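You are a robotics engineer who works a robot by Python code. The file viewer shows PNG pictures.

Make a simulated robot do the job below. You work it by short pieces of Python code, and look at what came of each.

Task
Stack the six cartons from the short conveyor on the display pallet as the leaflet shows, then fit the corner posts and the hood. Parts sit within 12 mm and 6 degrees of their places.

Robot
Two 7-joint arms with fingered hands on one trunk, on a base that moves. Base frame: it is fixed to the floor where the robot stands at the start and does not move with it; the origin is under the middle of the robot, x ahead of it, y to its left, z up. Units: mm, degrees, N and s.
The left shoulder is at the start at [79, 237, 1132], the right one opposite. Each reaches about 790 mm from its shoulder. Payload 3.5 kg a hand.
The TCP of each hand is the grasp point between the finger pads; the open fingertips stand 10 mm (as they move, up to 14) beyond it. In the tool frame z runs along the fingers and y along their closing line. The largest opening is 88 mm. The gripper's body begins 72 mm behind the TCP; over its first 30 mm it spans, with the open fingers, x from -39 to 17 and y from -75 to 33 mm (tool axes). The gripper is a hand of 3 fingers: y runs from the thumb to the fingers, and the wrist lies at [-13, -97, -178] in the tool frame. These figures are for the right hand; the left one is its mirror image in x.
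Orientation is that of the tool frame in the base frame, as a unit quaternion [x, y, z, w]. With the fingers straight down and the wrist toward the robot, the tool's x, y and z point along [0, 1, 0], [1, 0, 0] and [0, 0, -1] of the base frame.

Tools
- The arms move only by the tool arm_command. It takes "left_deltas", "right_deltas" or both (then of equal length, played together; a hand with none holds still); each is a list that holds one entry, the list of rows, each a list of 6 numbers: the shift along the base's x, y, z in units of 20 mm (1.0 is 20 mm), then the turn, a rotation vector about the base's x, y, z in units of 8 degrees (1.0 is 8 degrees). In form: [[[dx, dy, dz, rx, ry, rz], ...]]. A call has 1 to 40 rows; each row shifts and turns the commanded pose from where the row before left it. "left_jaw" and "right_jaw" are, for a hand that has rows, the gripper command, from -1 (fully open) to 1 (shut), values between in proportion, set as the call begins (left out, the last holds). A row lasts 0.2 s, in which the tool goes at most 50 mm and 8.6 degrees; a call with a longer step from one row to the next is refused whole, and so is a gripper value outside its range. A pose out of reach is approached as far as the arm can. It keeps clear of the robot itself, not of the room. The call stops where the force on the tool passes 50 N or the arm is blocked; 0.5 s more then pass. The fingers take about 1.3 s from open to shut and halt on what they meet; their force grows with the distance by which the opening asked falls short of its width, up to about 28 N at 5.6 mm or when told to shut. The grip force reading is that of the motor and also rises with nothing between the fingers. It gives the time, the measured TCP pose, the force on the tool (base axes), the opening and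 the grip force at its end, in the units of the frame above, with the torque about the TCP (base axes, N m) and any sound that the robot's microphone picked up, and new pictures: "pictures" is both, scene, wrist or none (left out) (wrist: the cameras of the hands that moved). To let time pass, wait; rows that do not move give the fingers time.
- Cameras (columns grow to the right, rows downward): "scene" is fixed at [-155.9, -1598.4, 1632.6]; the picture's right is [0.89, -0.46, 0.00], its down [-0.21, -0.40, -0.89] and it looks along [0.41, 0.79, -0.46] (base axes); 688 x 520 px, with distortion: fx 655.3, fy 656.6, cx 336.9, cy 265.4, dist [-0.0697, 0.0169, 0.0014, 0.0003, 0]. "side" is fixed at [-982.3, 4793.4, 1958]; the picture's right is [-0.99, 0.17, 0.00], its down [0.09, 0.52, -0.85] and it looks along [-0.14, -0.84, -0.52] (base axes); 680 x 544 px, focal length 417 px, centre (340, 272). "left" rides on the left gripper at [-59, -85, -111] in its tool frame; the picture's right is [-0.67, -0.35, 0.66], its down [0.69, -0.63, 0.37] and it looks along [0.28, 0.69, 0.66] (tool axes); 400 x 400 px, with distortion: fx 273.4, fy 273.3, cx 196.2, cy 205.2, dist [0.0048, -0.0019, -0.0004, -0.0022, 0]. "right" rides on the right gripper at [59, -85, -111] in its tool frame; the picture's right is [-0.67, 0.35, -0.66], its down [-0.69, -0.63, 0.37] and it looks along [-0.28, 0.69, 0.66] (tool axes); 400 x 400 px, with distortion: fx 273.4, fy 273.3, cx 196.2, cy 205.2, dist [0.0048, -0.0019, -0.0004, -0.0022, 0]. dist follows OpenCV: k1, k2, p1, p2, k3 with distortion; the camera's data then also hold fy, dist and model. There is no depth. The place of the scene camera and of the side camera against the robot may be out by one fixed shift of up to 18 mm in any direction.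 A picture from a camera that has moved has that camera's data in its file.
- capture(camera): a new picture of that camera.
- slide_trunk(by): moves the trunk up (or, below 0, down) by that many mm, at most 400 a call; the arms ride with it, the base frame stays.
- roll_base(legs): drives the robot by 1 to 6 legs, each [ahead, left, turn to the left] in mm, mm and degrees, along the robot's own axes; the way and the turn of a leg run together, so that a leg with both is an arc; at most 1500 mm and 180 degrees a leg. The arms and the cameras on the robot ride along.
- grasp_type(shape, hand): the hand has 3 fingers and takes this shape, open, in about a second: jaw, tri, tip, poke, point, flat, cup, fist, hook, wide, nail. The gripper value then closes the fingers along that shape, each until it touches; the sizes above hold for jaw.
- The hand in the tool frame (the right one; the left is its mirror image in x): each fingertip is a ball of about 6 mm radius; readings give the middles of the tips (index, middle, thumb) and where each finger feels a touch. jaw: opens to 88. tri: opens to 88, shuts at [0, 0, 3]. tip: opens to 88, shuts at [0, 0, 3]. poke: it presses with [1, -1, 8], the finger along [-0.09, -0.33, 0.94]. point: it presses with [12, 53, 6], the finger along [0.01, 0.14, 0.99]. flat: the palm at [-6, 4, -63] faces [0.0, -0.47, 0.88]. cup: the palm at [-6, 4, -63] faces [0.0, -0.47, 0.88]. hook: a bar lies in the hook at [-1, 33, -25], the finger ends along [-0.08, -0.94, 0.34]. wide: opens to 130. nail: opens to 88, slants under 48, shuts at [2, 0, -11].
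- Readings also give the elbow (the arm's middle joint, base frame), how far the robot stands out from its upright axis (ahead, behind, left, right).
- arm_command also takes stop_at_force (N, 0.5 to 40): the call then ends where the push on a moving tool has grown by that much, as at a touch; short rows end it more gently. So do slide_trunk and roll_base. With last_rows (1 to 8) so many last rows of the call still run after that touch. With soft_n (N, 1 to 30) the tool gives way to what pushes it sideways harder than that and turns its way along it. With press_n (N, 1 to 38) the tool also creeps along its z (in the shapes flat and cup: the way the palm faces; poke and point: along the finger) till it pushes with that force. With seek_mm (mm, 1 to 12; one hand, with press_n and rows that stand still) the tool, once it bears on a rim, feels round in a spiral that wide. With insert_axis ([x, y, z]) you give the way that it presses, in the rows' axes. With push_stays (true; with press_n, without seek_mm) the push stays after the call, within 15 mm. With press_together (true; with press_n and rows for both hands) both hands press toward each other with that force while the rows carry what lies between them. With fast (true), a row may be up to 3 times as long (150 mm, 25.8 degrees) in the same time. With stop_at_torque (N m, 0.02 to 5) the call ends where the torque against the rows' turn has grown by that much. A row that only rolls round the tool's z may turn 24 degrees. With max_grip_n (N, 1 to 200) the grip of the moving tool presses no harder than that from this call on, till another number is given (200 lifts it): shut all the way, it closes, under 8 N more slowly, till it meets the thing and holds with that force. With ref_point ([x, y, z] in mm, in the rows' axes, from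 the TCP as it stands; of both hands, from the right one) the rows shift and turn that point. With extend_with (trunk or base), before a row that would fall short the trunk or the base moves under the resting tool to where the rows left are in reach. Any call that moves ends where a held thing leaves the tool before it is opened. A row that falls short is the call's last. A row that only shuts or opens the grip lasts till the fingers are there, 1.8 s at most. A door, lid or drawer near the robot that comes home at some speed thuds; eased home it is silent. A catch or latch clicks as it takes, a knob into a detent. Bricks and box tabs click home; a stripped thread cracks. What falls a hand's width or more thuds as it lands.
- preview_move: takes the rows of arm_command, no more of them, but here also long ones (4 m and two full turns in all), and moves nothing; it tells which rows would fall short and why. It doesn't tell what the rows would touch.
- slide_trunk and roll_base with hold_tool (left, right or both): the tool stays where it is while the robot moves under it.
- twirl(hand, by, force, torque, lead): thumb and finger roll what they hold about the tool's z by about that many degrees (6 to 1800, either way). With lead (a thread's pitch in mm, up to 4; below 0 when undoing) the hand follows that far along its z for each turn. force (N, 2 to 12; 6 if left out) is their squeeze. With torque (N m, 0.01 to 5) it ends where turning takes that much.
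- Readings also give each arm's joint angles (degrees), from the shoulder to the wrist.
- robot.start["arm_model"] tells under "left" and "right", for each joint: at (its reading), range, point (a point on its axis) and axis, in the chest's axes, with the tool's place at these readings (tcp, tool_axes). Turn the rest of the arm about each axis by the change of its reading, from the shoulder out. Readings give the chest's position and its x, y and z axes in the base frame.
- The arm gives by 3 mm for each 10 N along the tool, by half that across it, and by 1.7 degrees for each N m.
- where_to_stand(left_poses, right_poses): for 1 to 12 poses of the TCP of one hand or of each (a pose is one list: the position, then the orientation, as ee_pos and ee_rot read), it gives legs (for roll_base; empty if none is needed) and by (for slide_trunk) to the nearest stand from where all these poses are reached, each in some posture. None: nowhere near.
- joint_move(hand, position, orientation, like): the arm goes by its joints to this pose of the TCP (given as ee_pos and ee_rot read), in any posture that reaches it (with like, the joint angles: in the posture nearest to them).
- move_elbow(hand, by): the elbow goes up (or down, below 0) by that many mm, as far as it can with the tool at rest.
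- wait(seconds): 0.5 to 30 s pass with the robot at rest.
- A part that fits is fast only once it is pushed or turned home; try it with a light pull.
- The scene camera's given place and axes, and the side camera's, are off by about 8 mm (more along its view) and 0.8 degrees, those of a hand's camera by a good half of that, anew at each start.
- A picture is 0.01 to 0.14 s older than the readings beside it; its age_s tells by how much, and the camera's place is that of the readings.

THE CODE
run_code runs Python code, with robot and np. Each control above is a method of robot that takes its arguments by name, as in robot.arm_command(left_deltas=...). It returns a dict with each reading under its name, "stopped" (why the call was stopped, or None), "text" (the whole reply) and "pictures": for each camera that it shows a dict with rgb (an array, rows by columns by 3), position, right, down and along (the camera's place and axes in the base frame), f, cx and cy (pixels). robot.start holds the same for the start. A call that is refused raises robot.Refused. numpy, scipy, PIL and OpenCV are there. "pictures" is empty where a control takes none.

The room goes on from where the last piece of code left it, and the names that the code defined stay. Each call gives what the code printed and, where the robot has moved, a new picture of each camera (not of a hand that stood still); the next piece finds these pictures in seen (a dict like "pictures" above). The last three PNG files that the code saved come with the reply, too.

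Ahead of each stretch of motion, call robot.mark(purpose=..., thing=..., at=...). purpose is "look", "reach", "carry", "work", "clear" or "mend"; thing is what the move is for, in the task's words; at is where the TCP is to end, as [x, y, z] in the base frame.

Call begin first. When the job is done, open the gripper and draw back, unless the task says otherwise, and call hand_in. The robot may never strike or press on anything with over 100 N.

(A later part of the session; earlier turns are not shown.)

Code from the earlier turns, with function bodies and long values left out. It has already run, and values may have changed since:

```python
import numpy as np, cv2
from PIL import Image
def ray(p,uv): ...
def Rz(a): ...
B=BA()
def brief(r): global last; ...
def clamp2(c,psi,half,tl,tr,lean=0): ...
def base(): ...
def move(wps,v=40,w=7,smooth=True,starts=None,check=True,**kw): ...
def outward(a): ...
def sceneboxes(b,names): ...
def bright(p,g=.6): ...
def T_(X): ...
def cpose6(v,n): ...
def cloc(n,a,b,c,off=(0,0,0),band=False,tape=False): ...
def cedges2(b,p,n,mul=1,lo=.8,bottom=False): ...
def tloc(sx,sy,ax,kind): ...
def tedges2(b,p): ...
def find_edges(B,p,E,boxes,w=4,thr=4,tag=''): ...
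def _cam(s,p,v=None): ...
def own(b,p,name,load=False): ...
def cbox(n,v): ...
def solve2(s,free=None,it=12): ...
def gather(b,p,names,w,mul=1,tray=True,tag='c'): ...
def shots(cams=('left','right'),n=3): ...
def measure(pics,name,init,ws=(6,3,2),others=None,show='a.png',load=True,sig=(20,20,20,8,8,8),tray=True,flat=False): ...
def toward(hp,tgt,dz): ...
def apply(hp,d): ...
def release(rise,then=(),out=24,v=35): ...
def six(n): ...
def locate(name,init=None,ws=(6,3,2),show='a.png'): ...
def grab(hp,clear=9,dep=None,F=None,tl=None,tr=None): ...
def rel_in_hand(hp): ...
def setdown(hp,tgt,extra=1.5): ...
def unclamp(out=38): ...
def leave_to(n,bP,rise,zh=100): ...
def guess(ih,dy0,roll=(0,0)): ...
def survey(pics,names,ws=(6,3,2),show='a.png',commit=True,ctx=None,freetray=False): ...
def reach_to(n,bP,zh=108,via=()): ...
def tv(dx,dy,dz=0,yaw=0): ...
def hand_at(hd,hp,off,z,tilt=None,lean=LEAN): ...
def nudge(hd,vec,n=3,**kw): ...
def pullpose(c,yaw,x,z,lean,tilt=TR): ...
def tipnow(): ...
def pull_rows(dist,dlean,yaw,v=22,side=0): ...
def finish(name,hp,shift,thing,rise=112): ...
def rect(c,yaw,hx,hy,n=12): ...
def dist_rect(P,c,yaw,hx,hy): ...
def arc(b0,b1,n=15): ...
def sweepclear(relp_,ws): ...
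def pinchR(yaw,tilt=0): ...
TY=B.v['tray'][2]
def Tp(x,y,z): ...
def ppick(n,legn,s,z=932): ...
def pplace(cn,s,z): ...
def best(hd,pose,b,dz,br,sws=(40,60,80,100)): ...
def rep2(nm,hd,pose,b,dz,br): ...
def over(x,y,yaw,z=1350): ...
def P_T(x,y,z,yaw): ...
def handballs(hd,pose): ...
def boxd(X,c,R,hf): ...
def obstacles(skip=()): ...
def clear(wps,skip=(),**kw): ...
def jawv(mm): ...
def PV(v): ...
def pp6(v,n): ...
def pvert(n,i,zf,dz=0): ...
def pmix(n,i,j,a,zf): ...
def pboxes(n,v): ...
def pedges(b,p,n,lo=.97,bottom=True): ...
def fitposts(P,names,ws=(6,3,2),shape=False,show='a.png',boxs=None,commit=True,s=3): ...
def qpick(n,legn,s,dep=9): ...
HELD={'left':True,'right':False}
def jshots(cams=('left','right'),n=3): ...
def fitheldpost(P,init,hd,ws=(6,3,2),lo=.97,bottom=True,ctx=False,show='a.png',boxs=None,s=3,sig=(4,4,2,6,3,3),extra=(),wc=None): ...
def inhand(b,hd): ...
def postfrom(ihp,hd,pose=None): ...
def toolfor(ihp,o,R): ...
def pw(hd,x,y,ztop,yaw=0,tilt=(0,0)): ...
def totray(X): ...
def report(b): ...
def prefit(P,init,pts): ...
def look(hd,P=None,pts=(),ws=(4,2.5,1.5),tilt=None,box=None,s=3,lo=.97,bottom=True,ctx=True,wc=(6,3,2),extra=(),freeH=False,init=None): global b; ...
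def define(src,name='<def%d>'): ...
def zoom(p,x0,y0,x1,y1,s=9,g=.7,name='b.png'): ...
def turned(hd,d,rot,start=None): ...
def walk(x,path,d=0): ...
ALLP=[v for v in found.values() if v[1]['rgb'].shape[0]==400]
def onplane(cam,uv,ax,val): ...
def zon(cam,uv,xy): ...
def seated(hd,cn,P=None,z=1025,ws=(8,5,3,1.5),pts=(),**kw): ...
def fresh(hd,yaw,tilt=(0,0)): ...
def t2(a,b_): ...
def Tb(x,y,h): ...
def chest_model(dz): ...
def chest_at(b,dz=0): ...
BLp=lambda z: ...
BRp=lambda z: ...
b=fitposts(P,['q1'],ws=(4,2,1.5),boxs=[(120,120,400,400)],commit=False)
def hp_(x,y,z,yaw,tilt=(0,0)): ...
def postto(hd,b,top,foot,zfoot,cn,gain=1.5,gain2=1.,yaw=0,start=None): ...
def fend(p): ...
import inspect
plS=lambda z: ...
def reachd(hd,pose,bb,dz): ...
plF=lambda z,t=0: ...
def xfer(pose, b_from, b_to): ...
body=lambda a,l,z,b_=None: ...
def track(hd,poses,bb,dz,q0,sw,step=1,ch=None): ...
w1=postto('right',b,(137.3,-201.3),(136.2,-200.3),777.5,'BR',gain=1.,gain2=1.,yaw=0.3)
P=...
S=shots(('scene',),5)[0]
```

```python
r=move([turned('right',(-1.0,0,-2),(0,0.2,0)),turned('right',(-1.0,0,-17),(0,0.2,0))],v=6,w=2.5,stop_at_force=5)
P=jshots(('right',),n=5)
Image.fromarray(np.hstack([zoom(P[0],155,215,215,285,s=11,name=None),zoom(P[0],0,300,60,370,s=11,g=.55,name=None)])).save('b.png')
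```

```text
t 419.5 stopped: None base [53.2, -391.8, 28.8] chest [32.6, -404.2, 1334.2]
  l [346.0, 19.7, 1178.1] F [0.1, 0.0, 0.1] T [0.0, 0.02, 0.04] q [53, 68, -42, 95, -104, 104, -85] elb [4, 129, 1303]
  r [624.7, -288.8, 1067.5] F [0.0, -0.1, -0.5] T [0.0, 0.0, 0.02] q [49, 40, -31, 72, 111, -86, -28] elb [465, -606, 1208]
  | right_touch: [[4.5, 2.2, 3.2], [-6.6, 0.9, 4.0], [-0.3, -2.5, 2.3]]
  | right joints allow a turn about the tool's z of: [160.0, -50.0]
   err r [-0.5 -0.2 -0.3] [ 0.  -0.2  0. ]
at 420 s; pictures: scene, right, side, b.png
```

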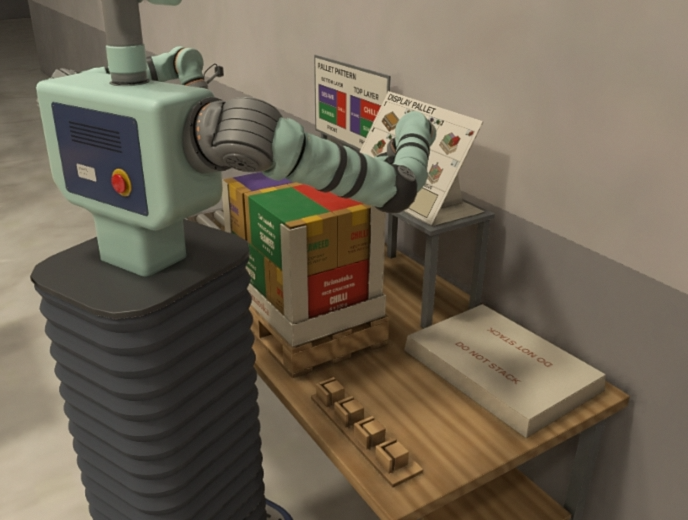

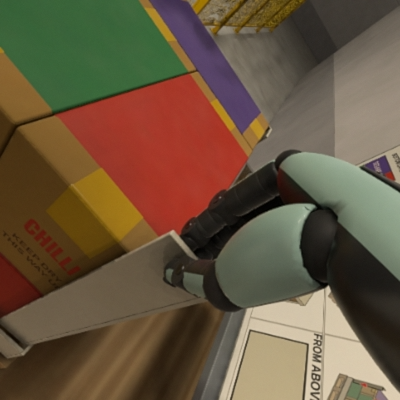

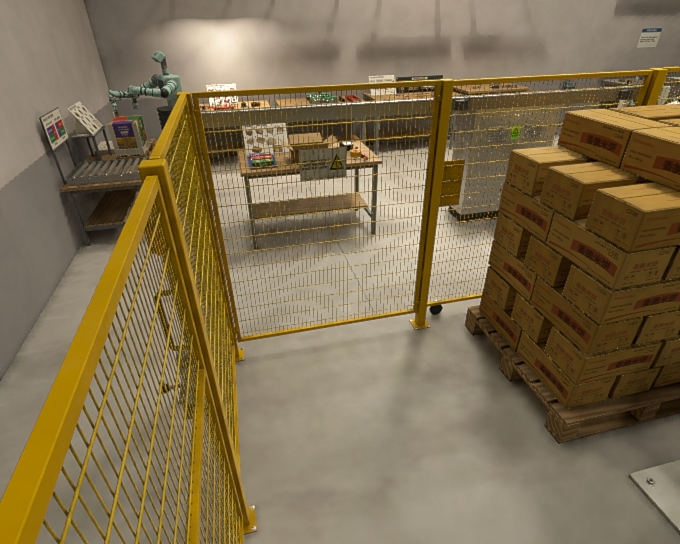

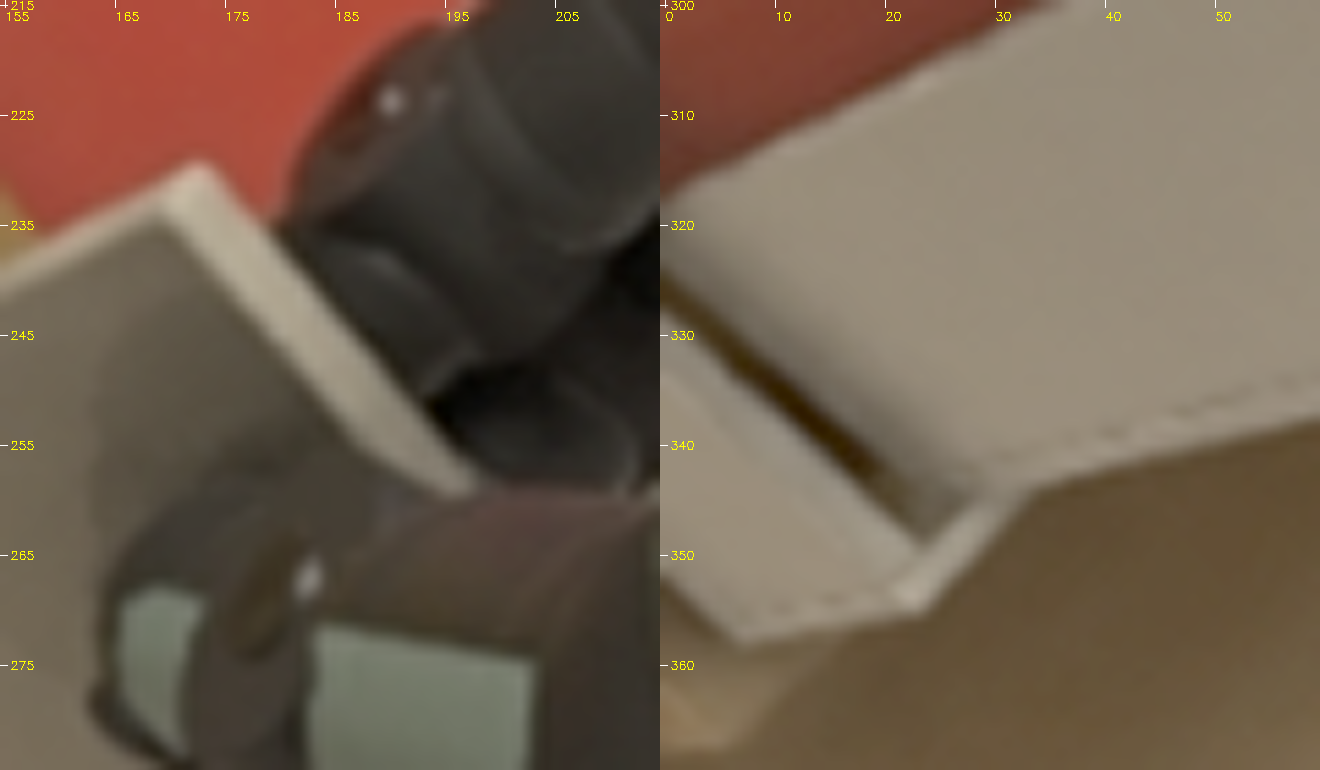

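```python
r=move([turned('right',(0,-0.8,-3),(-4.0,-0.3,0)),turned('right',(0,-1,-8),(-4.6,-1.6,0))],v=10,w=3,stop_at_force=8)
P=jshots(('right',),n=5)
Image.fromarray(np.hstack([zoom(P[0],155,215,215,285,s=11,name=None),zoom(P[0],0,290,70,360,s=11,g=.55,name=None)])).save('b.png')
```

```text
t 420.8 stopped: None base [53.2, -391.8, 28.8] chest [32.6, -404.1, 1334.2]
  l [345.9, 19.7, 1178.1] F [-0.7, -0.8, 0.5] T [0.02, -0.02, 0.0] q [53, 68, -42, 95, -104, 104, -85] elb [4, 129, 1303]
  r [624.8, -289.3, 1058.5] F [-0.2, -0.4, -0.7] T [0.02, -0.02, -0.03] q [50, 40, -34, 72, 108, -87, -25] elb [469, -604, 1213]
  | right_touch: [[5.3, 1.5, 3.0], [-6.7, 1.0, 3.4], [0.2, -3.6, 2.3]]
  | right joints allow a turn about the tool's z of: [180.0, -50.0]
   err r [ 0.   0.5 -1. ] [-0.2  0.3  0. ]
at 421 s; pictures: scene, right, side, b.png
```

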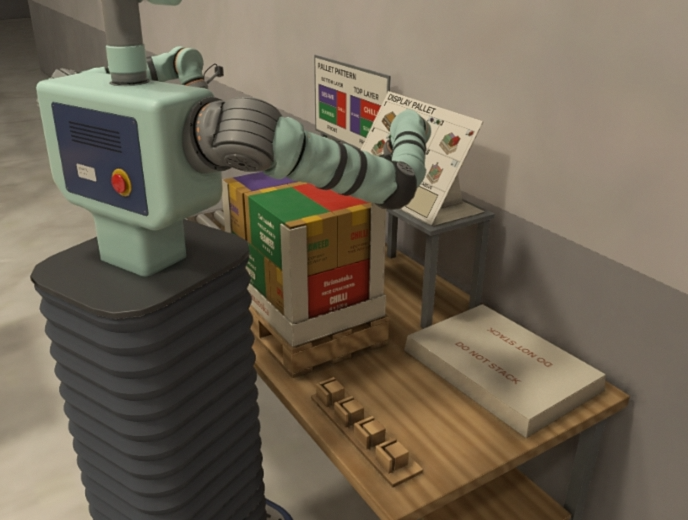

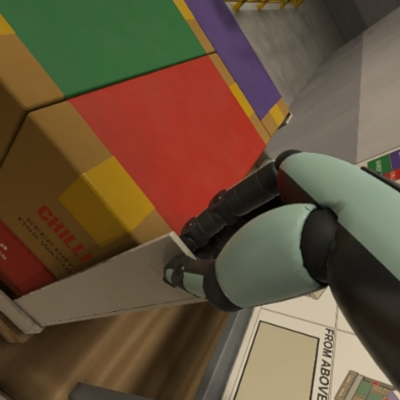

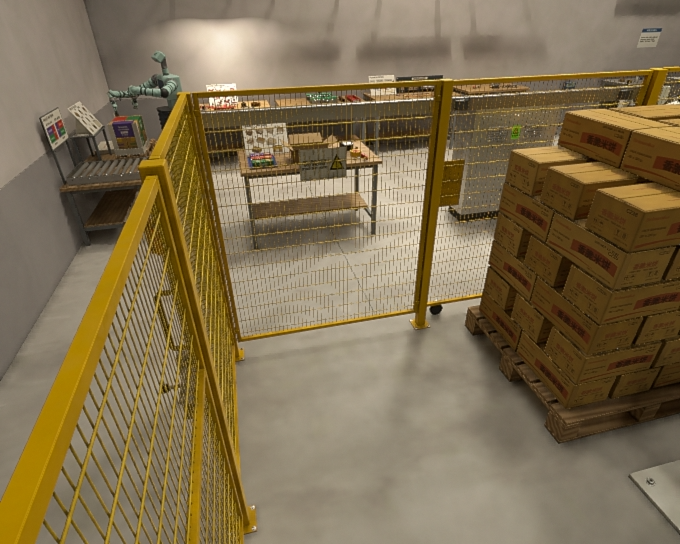

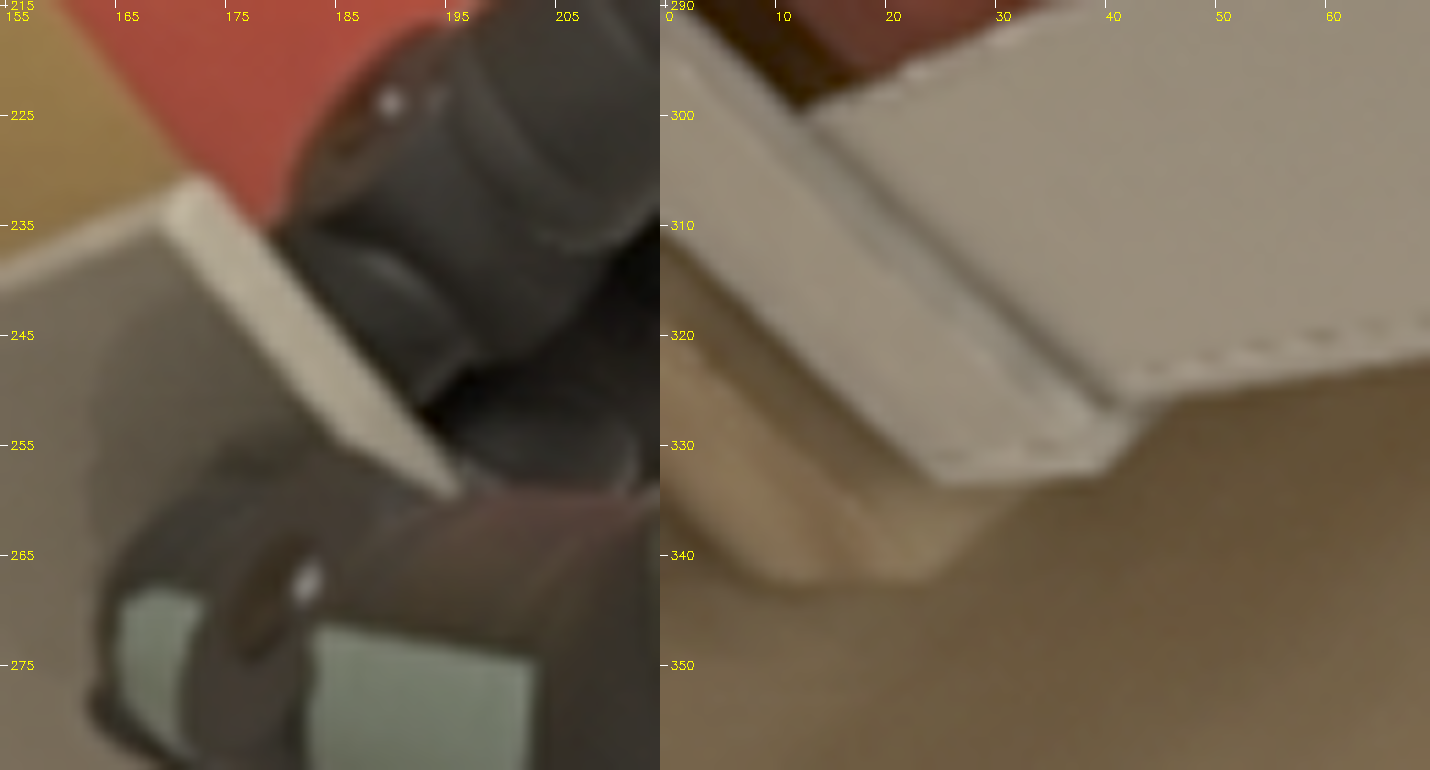

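```python
r=move([turned('right',(0,0,-18),(0,0,0))],v=10,w=3,stop_at_force=8)
P=jshots(('right',),n=5)
Image.fromarray(np.hstack([zoom(P[0],155,215,215,285,s=11,name=None),zoom(P[0],0,280,70,350,s=11,g=.55,name=None)])).save('b.png')
```

```text
t 422.1 stopped: None base [53.2, -391.8, 28.8] chest [32.7, -404.0, 1334.2]
  l [346.0, 19.9, 1178.0] F [-0.5, -0.7, 0.4] T [-0.04, 0.0, 0.0] q [53, 68, -42, 95, -104, 104, -85] elb [4, 129, 1303]
  r [624.9, -288.6, 1040.7] F [0.4, 0.3, -1.2] T [0.05, 0.02, 0.02] q [49, 38, -34, 70, 107, -85, -27] elb [466, -600, 1205]
  | right_touch: [[4.4, 1.9, 3.3], [-6.8, 0.8, 3.0], [-0.4, -4.0, 2.4]]
  | right joints allow a turn about the tool's z of: [180.0, -50.0]
   err r [0.1 0.7 0.2] [0.1 0.  0. ]
at 422 s; pictures: scene, right, side, b.png
```

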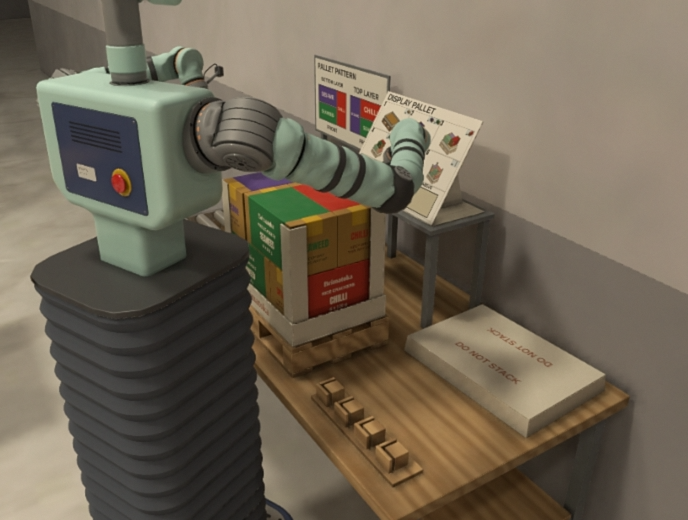

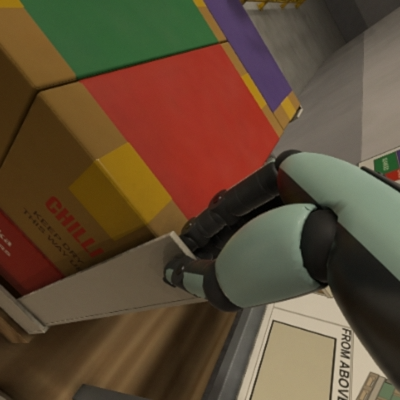

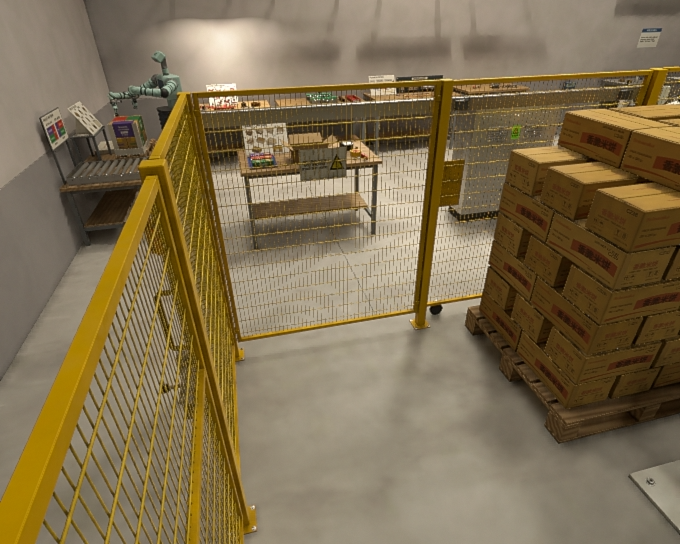

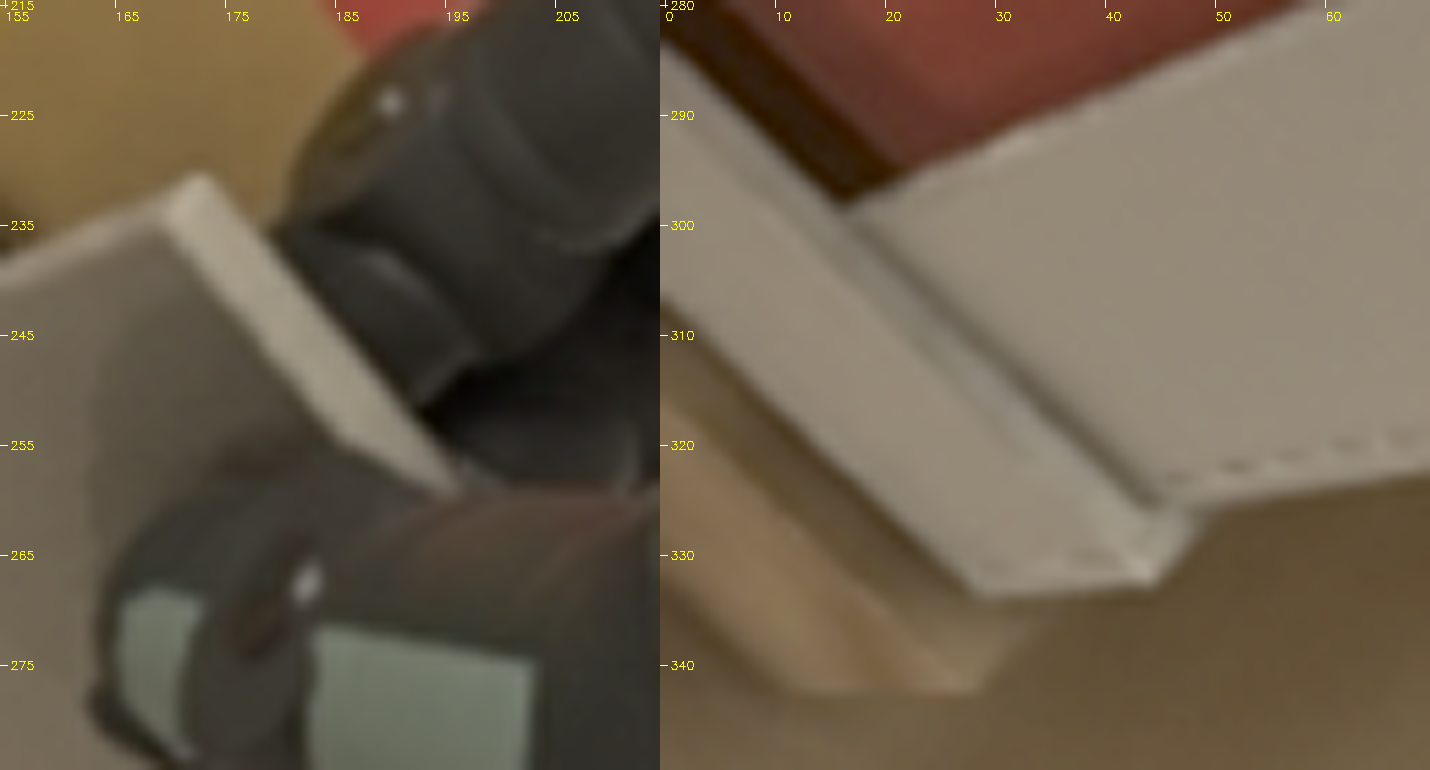

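```python
robot.mark(purpose='clear',thing='corner post (back right)',at=[615,-300,1100])
r=robot.arm_command(right_deltas=[[[0]*6]*3],right_jaw=jawv(20)); brief(r)
HELD['right']=False
P=jshots(('right',),n=5)
zoom(P[0],110,200,230,320,s=7)
S=shots(('scene',),5)[0]; zoom(S,345,180,405,330,s=6,name='c.png')
```

```text
t 423.9 stopped: None base [53.2, -391.8, 28.8] chest [32.5, -404.1, 1334.2]
  l [345.9, 19.8, 1178.1] F [-0.3, -0.3, 0.8] T [0.01, 0.01, 0.01] q [53, 68, -42, 95, -104, 104, -85] elb [4, 129, 1303]
  r [624.8, -288.8, 1041.0] F [0.4, -0.3, 0.1] T [-0.01, -0.03, 0.04] q [49, 38, -34, 70, 107, -85, -27] elb [466, -600, 1205]
  | right joints allow a turn about the tool's z of: [180.0, -50.0]
at 424 s; pictures: scene, right, side, b.png, c.png
```

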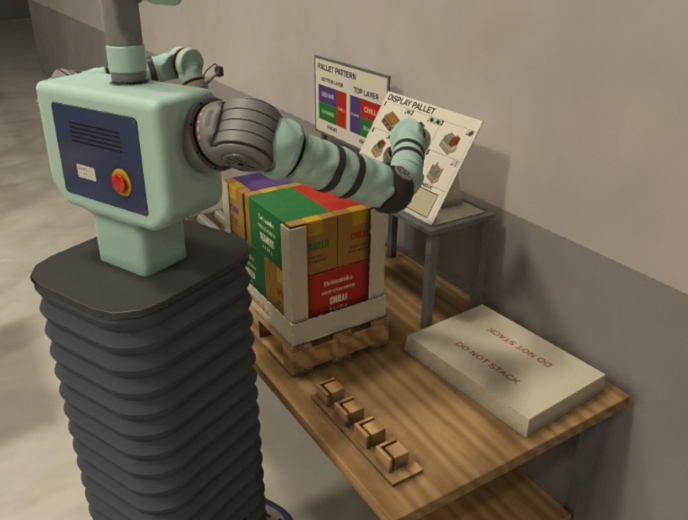

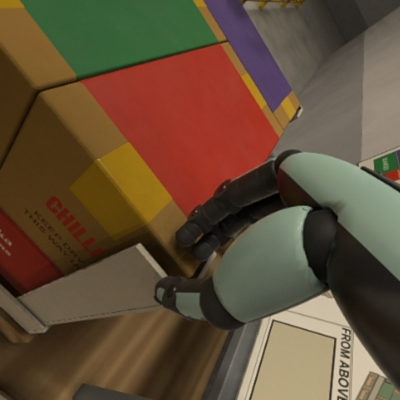

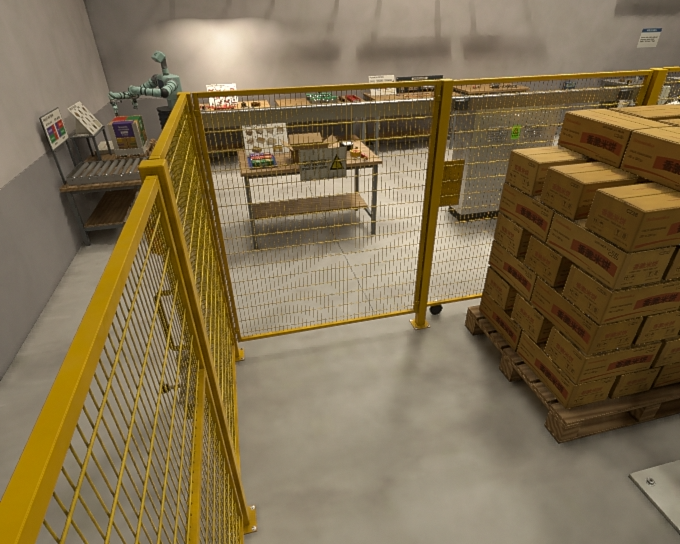

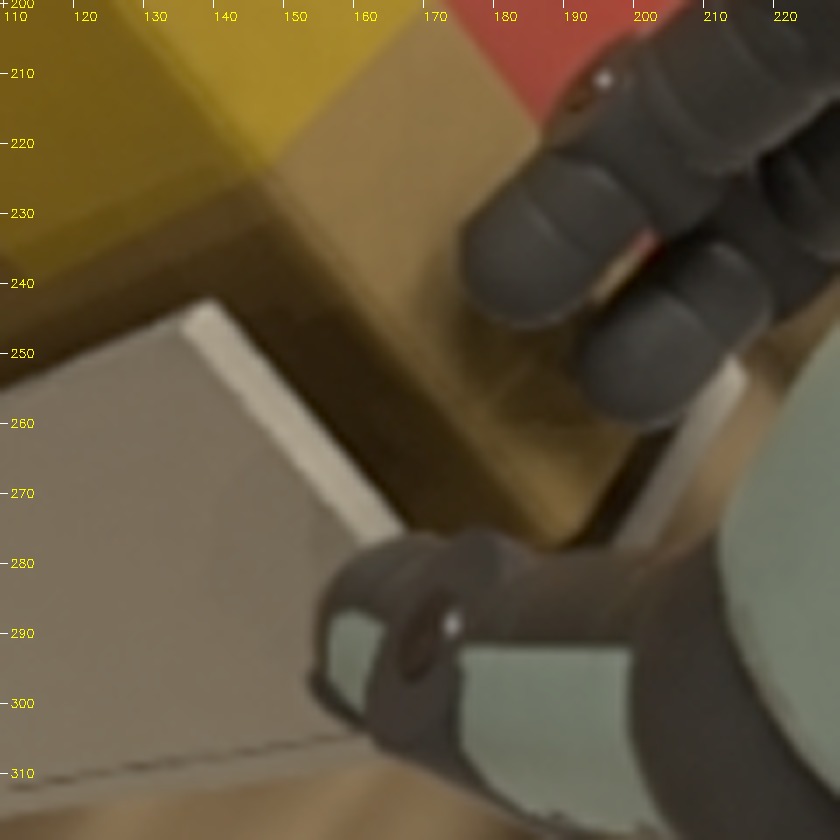

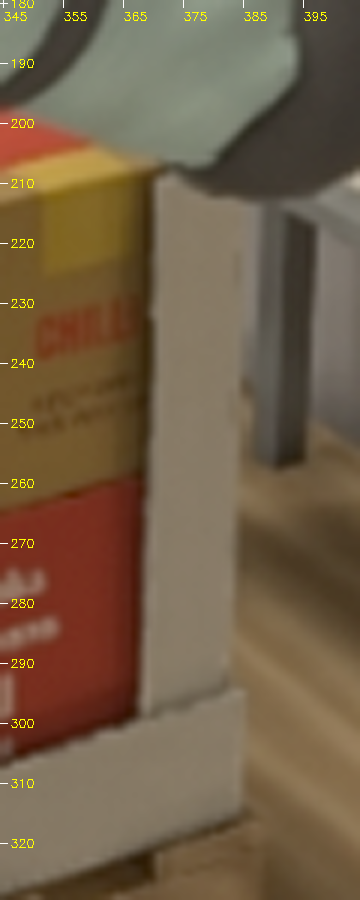

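```python
i0=fresh('right',TY+180); i0[2]-=25
P=look2('right',P,init=i0,pts=[(1,0,(135.3,246)),(2,0,(139.8,242.3)),(5,0,(216.3,253.3)),(4,0,(213.2,249.8))],cpts=[(Tp(141.35,-206.85,774.3),(44.5,332.7)),(Tp(141.35,-206.85,712),(28.7,334))],ws=(2,1.5,1.2),bottom=False,lo=.75,box=(0,60,300,380),s=3)
B.par('BR',b.v['hq'])
```

```text
in hand [23.1 -6.  17.5] [-80.79   0.91   0.69] (52, 0.32, 0.0)
cam [-7.7  0.5  0.7  0.1 -1.  -0.1] (96, 0.59, 0.01) [[0.7, -0.1], [0.4, 0.0]]
 TRAY top [ 133.5 -203.1 1020. ] foot [ 144.3 -199.4  708.2] footS [ 100.  -198.5  706.6] footF [ 145.2 -155.   708.7] yaw -1.07
at 424 s; pictures: a.png
```

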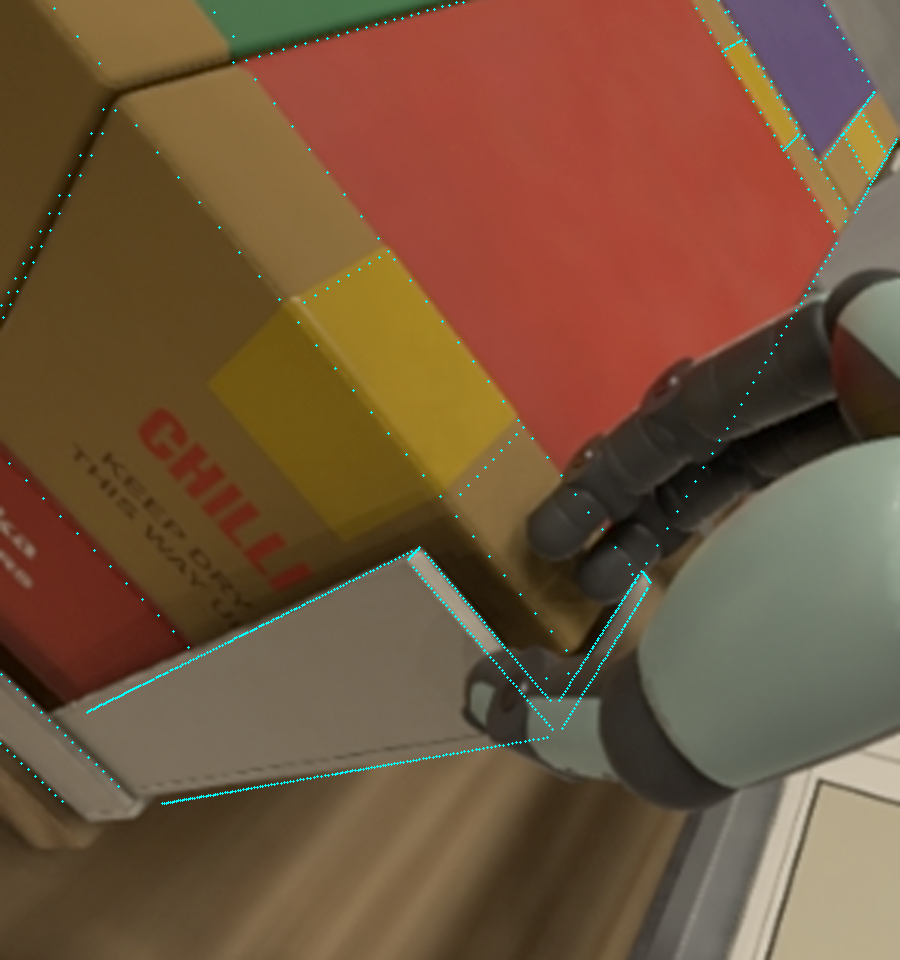

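```python
print([l for l in robot.start['text'].split('\n') if 'stands' in l or 'trunk' in l or 'chest' in l])
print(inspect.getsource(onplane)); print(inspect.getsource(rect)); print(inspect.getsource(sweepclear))
S=shots(('scene',),5)[0]
zoom(S,0,190,300,520,s=3,g=.55,name='a.png'); zoom(S,360,290,688,520,s=4,g=.55,name='b.png')
print(type(ALLP),len(ALLP)); print([(p['cam'],p.get('own')) for p in ALLP][:60])
```

```text
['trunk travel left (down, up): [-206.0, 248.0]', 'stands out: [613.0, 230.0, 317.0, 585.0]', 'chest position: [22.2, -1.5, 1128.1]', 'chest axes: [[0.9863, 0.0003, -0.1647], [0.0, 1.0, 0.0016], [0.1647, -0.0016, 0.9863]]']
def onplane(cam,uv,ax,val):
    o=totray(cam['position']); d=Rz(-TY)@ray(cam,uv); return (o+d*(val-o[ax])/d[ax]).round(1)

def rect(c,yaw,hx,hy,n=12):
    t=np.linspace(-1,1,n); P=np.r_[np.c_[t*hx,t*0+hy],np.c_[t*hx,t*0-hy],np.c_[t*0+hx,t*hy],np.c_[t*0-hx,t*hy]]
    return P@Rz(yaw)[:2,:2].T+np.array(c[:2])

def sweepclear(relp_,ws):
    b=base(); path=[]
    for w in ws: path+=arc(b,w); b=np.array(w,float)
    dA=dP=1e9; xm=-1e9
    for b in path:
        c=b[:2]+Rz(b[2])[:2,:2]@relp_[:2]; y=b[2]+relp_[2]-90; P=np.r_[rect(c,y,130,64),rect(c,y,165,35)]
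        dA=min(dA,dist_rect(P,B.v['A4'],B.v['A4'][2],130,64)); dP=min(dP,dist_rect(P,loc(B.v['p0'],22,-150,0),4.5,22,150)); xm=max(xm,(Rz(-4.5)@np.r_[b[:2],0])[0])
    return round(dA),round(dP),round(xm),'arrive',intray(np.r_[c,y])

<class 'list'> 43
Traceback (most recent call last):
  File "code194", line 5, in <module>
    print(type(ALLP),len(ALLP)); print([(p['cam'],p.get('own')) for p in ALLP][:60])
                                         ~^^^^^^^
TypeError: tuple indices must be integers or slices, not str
at 424 s; pictures: a.png, b.png
```

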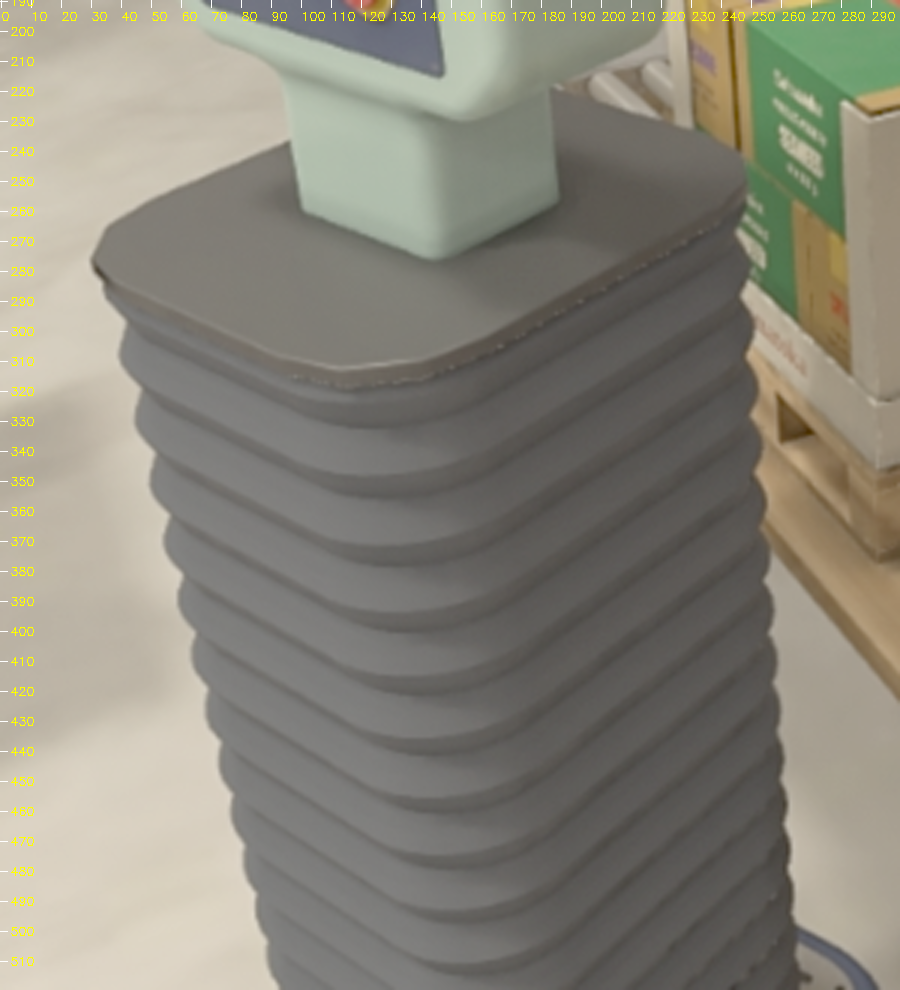

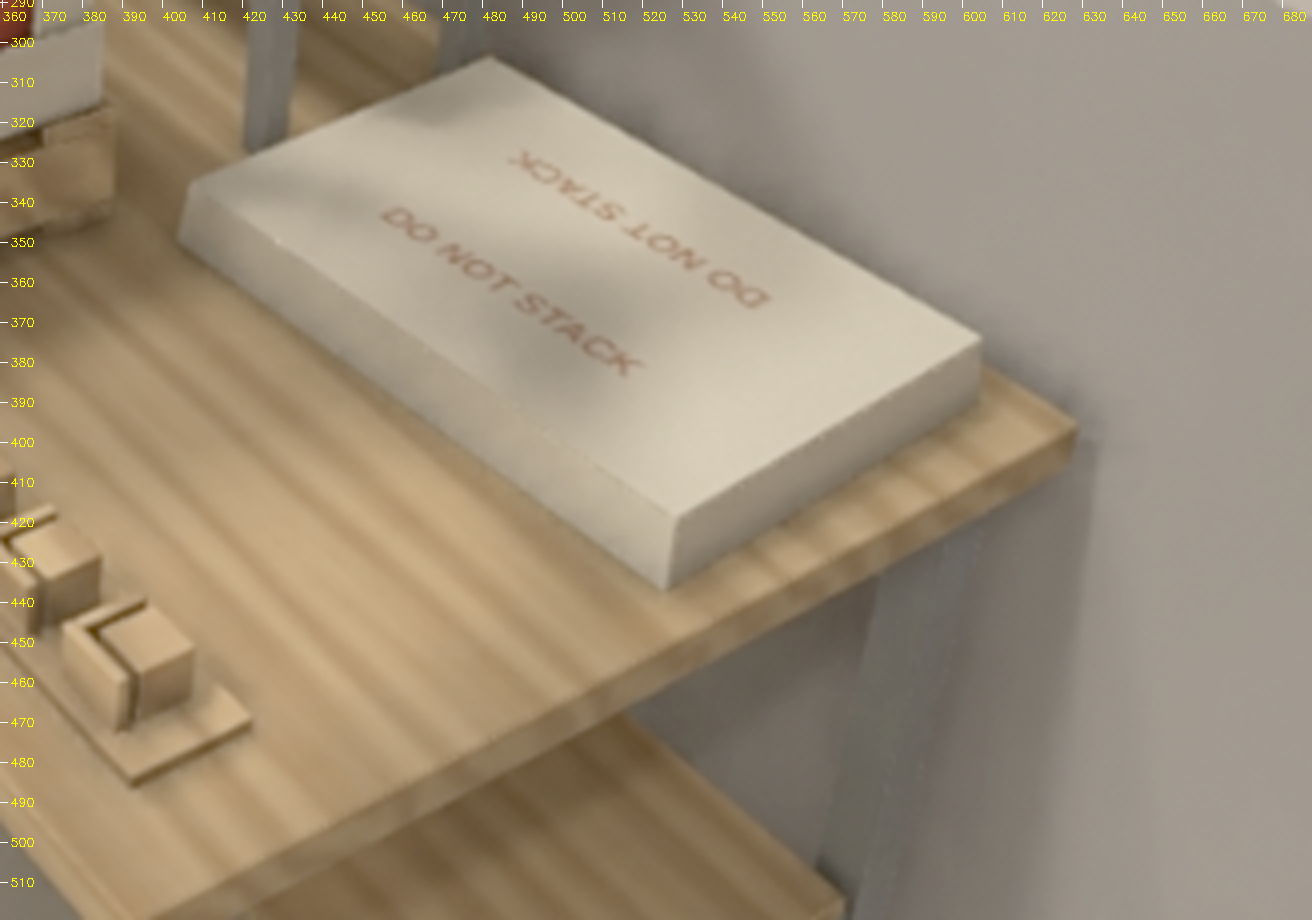

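```python
cS=B.cam(S); bq_=np.array(base())
def torobot(X,b_): return Rz(-b_[2])@(np.array(X)-np.r_[b_[:2],0])
for z in (1050,1080,1100,1120):
    o=[]
    for uv in [(30,276),(35,265),(50,256),(95,310),(117,313),(142,309),(235,262),(248,251),(246,240),(232,232)]:
        d=ray(cS,uv); X=cS['position']+d*(z-cS['position'][2])/d[2]; o.append(torobot(X,bq_)[:2].round().astype(int).tolist())
    print(z,o)
print('bench BR',onplane(cS,(628.5,396),2,619),'right edge',onplane(cS,(395,516),2,619),onplane(cS,(500,463),2,619),'front',onplane(cS,(360,495),2,619))
print('leg at y=-690',[onplane(cS,uv,1,-690) for uv in [(585,440),(602,440),(573,510),(587,510)]])
print('shelf', [onplane(cS,uv,0,480) for uv in [(514,469),(570,514)]])
print('holder plate',[onplane(cS,uv,2,625) for uv in [(393,484),(422,469),(413,460)]])
print([(type(a),[type(x) for x in a]) for a in ALLP[:2]])
```

```text
1050 [[-176, 160], [-142, 194], [-101, 204], [-185, -51], [-170, -92], [-136, -118], [93, -131], [146, -120], [184, -81], [198, -28]]
1080 [[-206, 104], [-174, 136], [-134, 146], [-215, -97], [-200, -135], [-168, -160], [49, -173], [100, -162], [136, -125], [150, -75]]
1100 [[-225, 67], [-195, 98], [-156, 107], [-234, -127], [-220, -164], [-189, -188], [21, -200], [69, -190], [104, -154], [117, -106]]
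1120 [[-245, 29], [-216, 59], [-179, 68], [-253, -157], [-240, -193], [-210, -216], [-8, -228], [38, -218], [72, -184], [85, -137]]
bench BR [ 526. -724.  619.] right edge [-189.2 -716.   619. ] [  89.6 -719.7  619. ] front [-217.7 -634.2  619. ]
leg at y=-690 [array([ 437.4, -690. ,  493.1]), array([ 515.8, -690. ,  455. ]), array([ 461.5, -690. ,  227.5]), array([ 531.7, -690. ,  185.7])]
shelf [array([ 480. , -453.8,  175.9]), array([ 480. , -672.9,  184.8])]
holder plate [array([-146.4, -650. ,  625. ]), array([ -68.9, -648.1,  625. ]), array([ -68.8, -616.7,  625. ])]
[(<class 'tuple'>, [<class 'str'>, <class 'dict'>]), (<class 'tuple'>, [<class 'str'>, <class 'dict'>])]
at 424 s; pictures: none, as the robot has not moved
```

```python
define('''
def chest_model(dz):
    zz=np.array([-300,-250,-200,-102,0,60,104]); xs=np.array([120,92,66,22.2,-14.1,-20.5,-23.5]); ts=np.array([30,23.7,18.2,9.5,3.5,1.4,.55])
    return np.interp(dz,zz,xs),np.interp(dz,zz,ts)
def rep3(nm,hd,pose,b,dz,br,sws=(40,60,80,100)):
    o=best(hd,pose,b,dz,br,sws); k=max(o,key=lambda a:a[0])
    print(' ',nm,hd[0],'br',br,'reach',int(reachd(hd,pose,b,dz)),[int(a[0]) for a in o],k[2].round().astype(int).tolist(),'elb y',[int(totray(a[3][3])[1]) for a in o],'x,z',totray(o[2][3][3]).round()[[0,2]].astype(int).tolist())
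def pressL(x,y,z,yaw,pitch):
    a=np.radians(pitch); f=Rz(TY+yaw)@np.array([np.cos(a),0,-np.sin(a)]); n=Rz(TY+yaw)@np.array([-np.sin(a),0,-np.cos(a)])
    R=flatR(f,n); return (Tp(x,y,z)-R@CT,R)
''')
for tb,dz in [((-465,-680,0),-200),((-465,-720,8),-200),((-465,-660,0),-150)]:
    bb=Tb(*tb); print(tb,dz)
    for pitch in (30,45):
        rep3('press%d'%pitch,'left',pressL(300,-490,665,0,pitch),bb,dz,1); rep3('  end ','left',pressL(80,-630,665,0,pitch),bb,dz,1)
    for tl in (0,15):
        C=clamp2(Tp(110,-610,642),TY,211,tl,tl,4)
        rep3('clamp%d'%tl,'left',C['left'],bb,dz,1); rep3('clamp%d'%tl,'right',C['right'],bb,dz,-1); rep3('clamp%d'%tl,'right',C['right'],bb,dz,1)
```

```text
(-465, -680, 0) -200
  press30 l br 1 reach 509 [-14, -4, 7, 19] [84, 47, -84, 73, -145, 53, -129] elb y [-361, -329, -312, -313] x,z [-96, 904]
    end  l br 1 reach 359 [16, 7, -5, -14] [43, 25, -49, 116, 144, 116, -155] elb y [-360, -335, -334, -360] x,z [-92, 891]
  press45 l br 1 reach 545 [-13, -2, 7, 15] [89, 42, -83, 58, -121, 64, -156] elb y [-385, -359, -346, -347] x,z [-70, 930]
    end  l br 1 reach 380 [4, -10, -2, 11] [93, 42, -94, 112, -152, 85, -105] elb y [-376, -344, -335, -351] x,z [-82, 911]
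  clamp0 l br 1 reach 481 [10, 35, 57, 61] [71, 69, -70, 82, -85, 68, -93] elb y [-282, -242, -218, -213] x,z [-168, 915]
  clamp0 r br -1 reach 466 [12, 16, 21, 29] [83, 57, -81, 87, 122, -57, 142] elb y [-1025, -1065, -1086, -1086] x,z [-119, 915]
  clamp0 r br 1 reach 466 [12, 34, 54, 56] [83, 57, -81, 87, -88, 57, -68] elb y [-1024, -1065, -1086, -1086] x,z [-118, 915]
  clamp15 l br 1 reach 432 [14, 34, 47, 47] [43, 66, -34, 96, -111, 67, -88] elb y [-270, -222, -192, -184] x,z [-217, 904]
  clamp15 r br -1 reach 415 [20, 19, 18, 18] [41, 32, -19, 101, 84, -97, 151] elb y [-1044, -1090, -1114, -1113] x,z [-150, 904]
  clamp15 r br 1 reach 415 [9, 26, 40, 41] [78, 63, -81, 102, -110, 42, -48] elb y [-1044, -1090, -1114, -1113] x,z [-150, 904]
(-465, -720, 8) -200
  press30 l br 1 reach 540 [-11, 2, 15, 29] [88, 37, -86, 60, -135, 47, -140] elb y [-395, -367, -353, -353] x,z [-119, 910]
    end  l br 1 reach 373 [13, 1, -10, -11] [45, 23, -50, 112, 150, 110, -158] elb y [-377, -345, -338, -358] x,z [-136, 892]
  press45 l br 1 reach 577 [-6, -5, -4, 0] [93, 28, -85, 38, -112, 62, -172] elb y [-429, -414, -405, -405] x,z [-91, 939]
    end  l br 1 reach 398 [1, -14, 0, 14] [95, 38, -94, 107, -149, 81, -111] elb y [-394, -357, -344, -356] x,z [-122, 913]
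  clamp0 l br 1 reach 520 [11, 35, 58, 66] [80, 59, -77, 68, -82, 74, -104] elb y [-313, -280, -260, -256] x,z [-180, 922]
  clamp0 r br -1 reach 437 [6, 9, 14, 21] [77, 65, -77, 96, 115, -54, 150] elb y [-1049, -1091, -1113, -1111] x,z [-93, 911]
  clamp0 r br 1 reach 437 [10, 32, 48, 48] [60, 59, -51, 95, -113, 72, -63] elb y [-1048, -1091, -1113, -1111] x,z [-93, 911]
  clamp15 l br 1 reach 470 [16, 37, 58, 58] [72, 67, -72, 86, -85, 53, -95] elb y [-297, -254, -228, -220] x,z [-230, 909]
  clamp15 r br -1 reach 387 [14, 11, 9, 6] [34, 34, -14, 108, 81, -97, 157] elb y [-1067, -1113, -1137, -1134] x,z [-122, 901]
  clamp15 r br 1 reach 387 [6, 21, 34, 34] [72, 69, -77, 109, -120, 42, -36] elb y [-1066, -1113, -1137, -1133] x,z [-121, 901]
(-465, -660, 0) -150
  press30 l br 1 reach 552 [-13, -1, 11, 24] [78, 34, -86, 53, -139, 44, -132] elb y [-380, -358, -347, -349] x,z [-106, 939]
    end  l br 1 reach 413 [14, 3, -7, -13] [40, 20, -53, 102, 149, 102, -146] elb y [-361, -341, -343, -369] x,z [-116, 923]
  press45 l br 1 reach 584 [-5, -5, 0, 3] [83, 24, -85, 29, -111, 57, -168] elb y [-420, -410, -405, -405] x,z [-82, 969]
    end  l br 1 reach 429 [3, -13, -1, 12] [86, 33, -96, 98, -152, 78, -104] elb y [-376, -350, -345, -363] x,z [-105, 942]
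  clamp0 l br 1 reach 516 [13, 36, 58, 67] [68, 58, -74, 69, -83, 65, -97] elb y [-288, -254, -233, -228] x,z [-166, 947]
  clamp0 r br -1 reach 506 [27, 29, 34, 37] [74, 50, -81, 73, 126, -57, 130] elb y [-994, -1028, -1047, -1047] x,z [-139, 947]
  clamp0 r br 1 reach 506 [15, 36, 57, 65] [74, 50, -81, 73, -84, 57, -81] elb y [-994, -1028, -1047, -1047] x,z [-138, 948]
  clamp15 l br 1 reach 469 [16, 35, 54, 58] [59, 65, -70, 86, -90, 44, -86] elb y [-271, -227, -200, -193] x,z [-213, 935]
  clamp15 r br -1 reach 458 [34, 32, 32, 34] [37, 30, -20, 88, 81, -88, 137] elb y [-1016, -1057, -1080, -1081] x,z [-173, 935]
  clamp15 r br 1 reach 458 [13, 30, 46, 54] [69, 57, -81, 89, -102, 38, -62] elb y [-1016, -1057, -1080, -1081] x,z [-173, 935]
at 424 s; pictures: none, as the robot has not moved
```

```python
define('''
STK=(Tp(0,0,870),Rz(TY),np.array([139,206,157.]))
def armclear(pts):
    t=np.linspace(0,1,12)[:,None]
    up=pts[1]+(pts[3]-pts[1])*t; fo=pts[3]+(pts[5]-pts[3])*t
    return min((boxd(up,*STK)-55).min(),(boxd(fo,*STK)-50).min())
def rep4(nm,hd,pose,b,dz,br,sws=(40,60,80,100)):
    o=best(hd,pose,b,dz,br,sws); k=max(o,key=lambda a:a[0])
    print(' ',nm,hd[0],'br',br,'reach',int(reachd(hd,pose,b,dz)),[int(a[0]) for a in o],k[2].round().astype(int).tolist(),'clr',[int(armclear(a[3])) for a in o] if hd=='left' else '')
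''')
for tb,dz in [((-460,-760,5),-200),((-450,-780,10),-200),((-440,-800,15),-200),((-450,-820,10),-200),((-430,-850,20),-200)]:
    bb=Tb(*tb); print(tb,dz)
    for (cx,cy,tl,tr) in ((110,-640,5,5),(130,-650,12,0)):
        C=clamp2(Tp(cx,cy,642),TY+5,211,tl,tr,4)
        rep4('clamp%d'%cx,'left',C['left'],bb,dz,1); rep4('clamp','right',C['right'],bb,dz,-1); rep4('clamp','right',C['right'],bb,dz,1)
```

```text
(-460, -760, 5) -200
  clamp110 l br 1 reach 467 [12, 35, 56, 57] [68, 72, -68, 87, -86, 62, -90] clr [85, 54, 32, 21]
  clamp r br -1 reach 451 [15, 17, 21, 28] [81, 59, -81, 92, 114, -52, 144] clr 
  clamp r br 1 reach 451 [11, 32, 51, 52] [82, 59, -81, 92, -93, 52, -63] clr 
  clamp130 l br 1 reach 458 [14, 35, 55, 54] [52, 63, -41, 89, -108, 70, -89] clr [91, 59, 35, 23]
  clamp r br -1 reach 487 [17, 20, 26, 35] [83, 56, -81, 81, 127, -60, 137] clr 
  clamp r br 1 reach 487 [12, 35, 56, 63] [83, 56, -81, 81, -85, 60, -75] clr 
(-450, -780, 10) -200
  clamp110 l br 1 reach 482 [12, 36, 57, 61] [74, 67, -73, 82, -84, 64, -95] clr [94, 65, 45, 35]
  clamp r br -1 reach 425 [10, 12, 15, 21] [77, 65, -78, 99, 107, -50, 151] clr 
  clamp r br 1 reach 425 [10, 30, 45, 44] [59, 59, -51, 99, -116, 69, -62] clr 
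  clamp130 l br 1 reach 473 [15, 36, 57, 59] [73, 67, -73, 85, -85, 54, -91] clr [100, 70, 49, 37]
  clamp r br -1 reach 460 [11, 15, 20, 29] [79, 63, -78, 89, 121, -57, 143] clr 
  clamp r br 1 reach 460 [11, 34, 54, 54] [79, 63, -78, 89, -89, 57, -68] clr 
(-440, -800, 15) -200
  clamp110 l br 1 reach 498 [12, 36, 58, 67] [79, 61, -77, 77, -83, 66, -100] clr [96, 77, 59, 51]
  clamp r br -1 reach 400 [6, 8, 10, 14] [71, 71, -74, 106, 101, -49, 158] clr 
  clamp r br 1 reach 400 [8, 27, 38, 38] [52, 63, -46, 105, -120, 68, -56] clr 
  clamp130 l br 1 reach 489 [16, 38, 58, 64] [78, 61, -77, 80, -83, 57, -97] clr [108, 82, 63, 53]
  clamp r br -1 reach 435 [7, 11, 16, 23] [73, 69, -74, 96, 116, -55, 149] clr 
  clamp r br 1 reach 435 [10, 32, 48, 47] [56, 61, -46, 96, -112, 73, -65] clr 
(-450, -820, 10) -200
  clamp110 l br 1 reach 497 [12, 36, 58, 67] [72, 68, -70, 77, -83, 68, -104] clr [96, 90, 72, 65]
  clamp r br -1 reach 432 [8, 8, 11, 15] [82, 60, -82, 97, 105, -48, 157] clr 
  clamp r br 1 reach 432 [9, 28, 46, 46] [82, 60, -82, 98, -101, 48, -49] clr 
  clamp130 l br 1 reach 488 [16, 38, 59, 64] [71, 68, -70, 80, -82, 59, -101] clr [108, 94, 75, 66]
  clamp r br -1 reach 466 [9, 12, 17, 25] [83, 57, -81, 87, 119, -55, 147] clr 
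  clamp r br 1 reach 466 [12, 33, 53, 56] [83, 57, -81, 87, -90, 55, -62] clr 
(-430, -850, 20) -200
  clamp110 l br 1 reach 528 [13, 37, 59, 60] [82, 55, -78, 65, -81, 73, -112] clr [96, 96, 95, 91]
  clamp r br -1 reach 383 [0, 0, 1, 1] [71, 71, -74, 110, 92, -47, 170] clr 
  clamp r br 1 reach 383 [6, 24, 34, 33] [50, 63, -46, 110, -125, 67, -46] clr 
  clamp130 l br 1 reach 518 [17, 40, 62, 62] [81, 56, -78, 69, -79, 63, -109] clr [108, 108, 98, 92]
  clamp r br -1 reach 416 [1, 4, 7, 13] [72, 70, -73, 102, 109, -51, 158] clr 
  clamp r br 1 reach 416 [9, 30, 43, 42] [53, 62, -45, 101, -116, 71, -55] clr
at 424 s; pictures: none, as the robot has not moved
```

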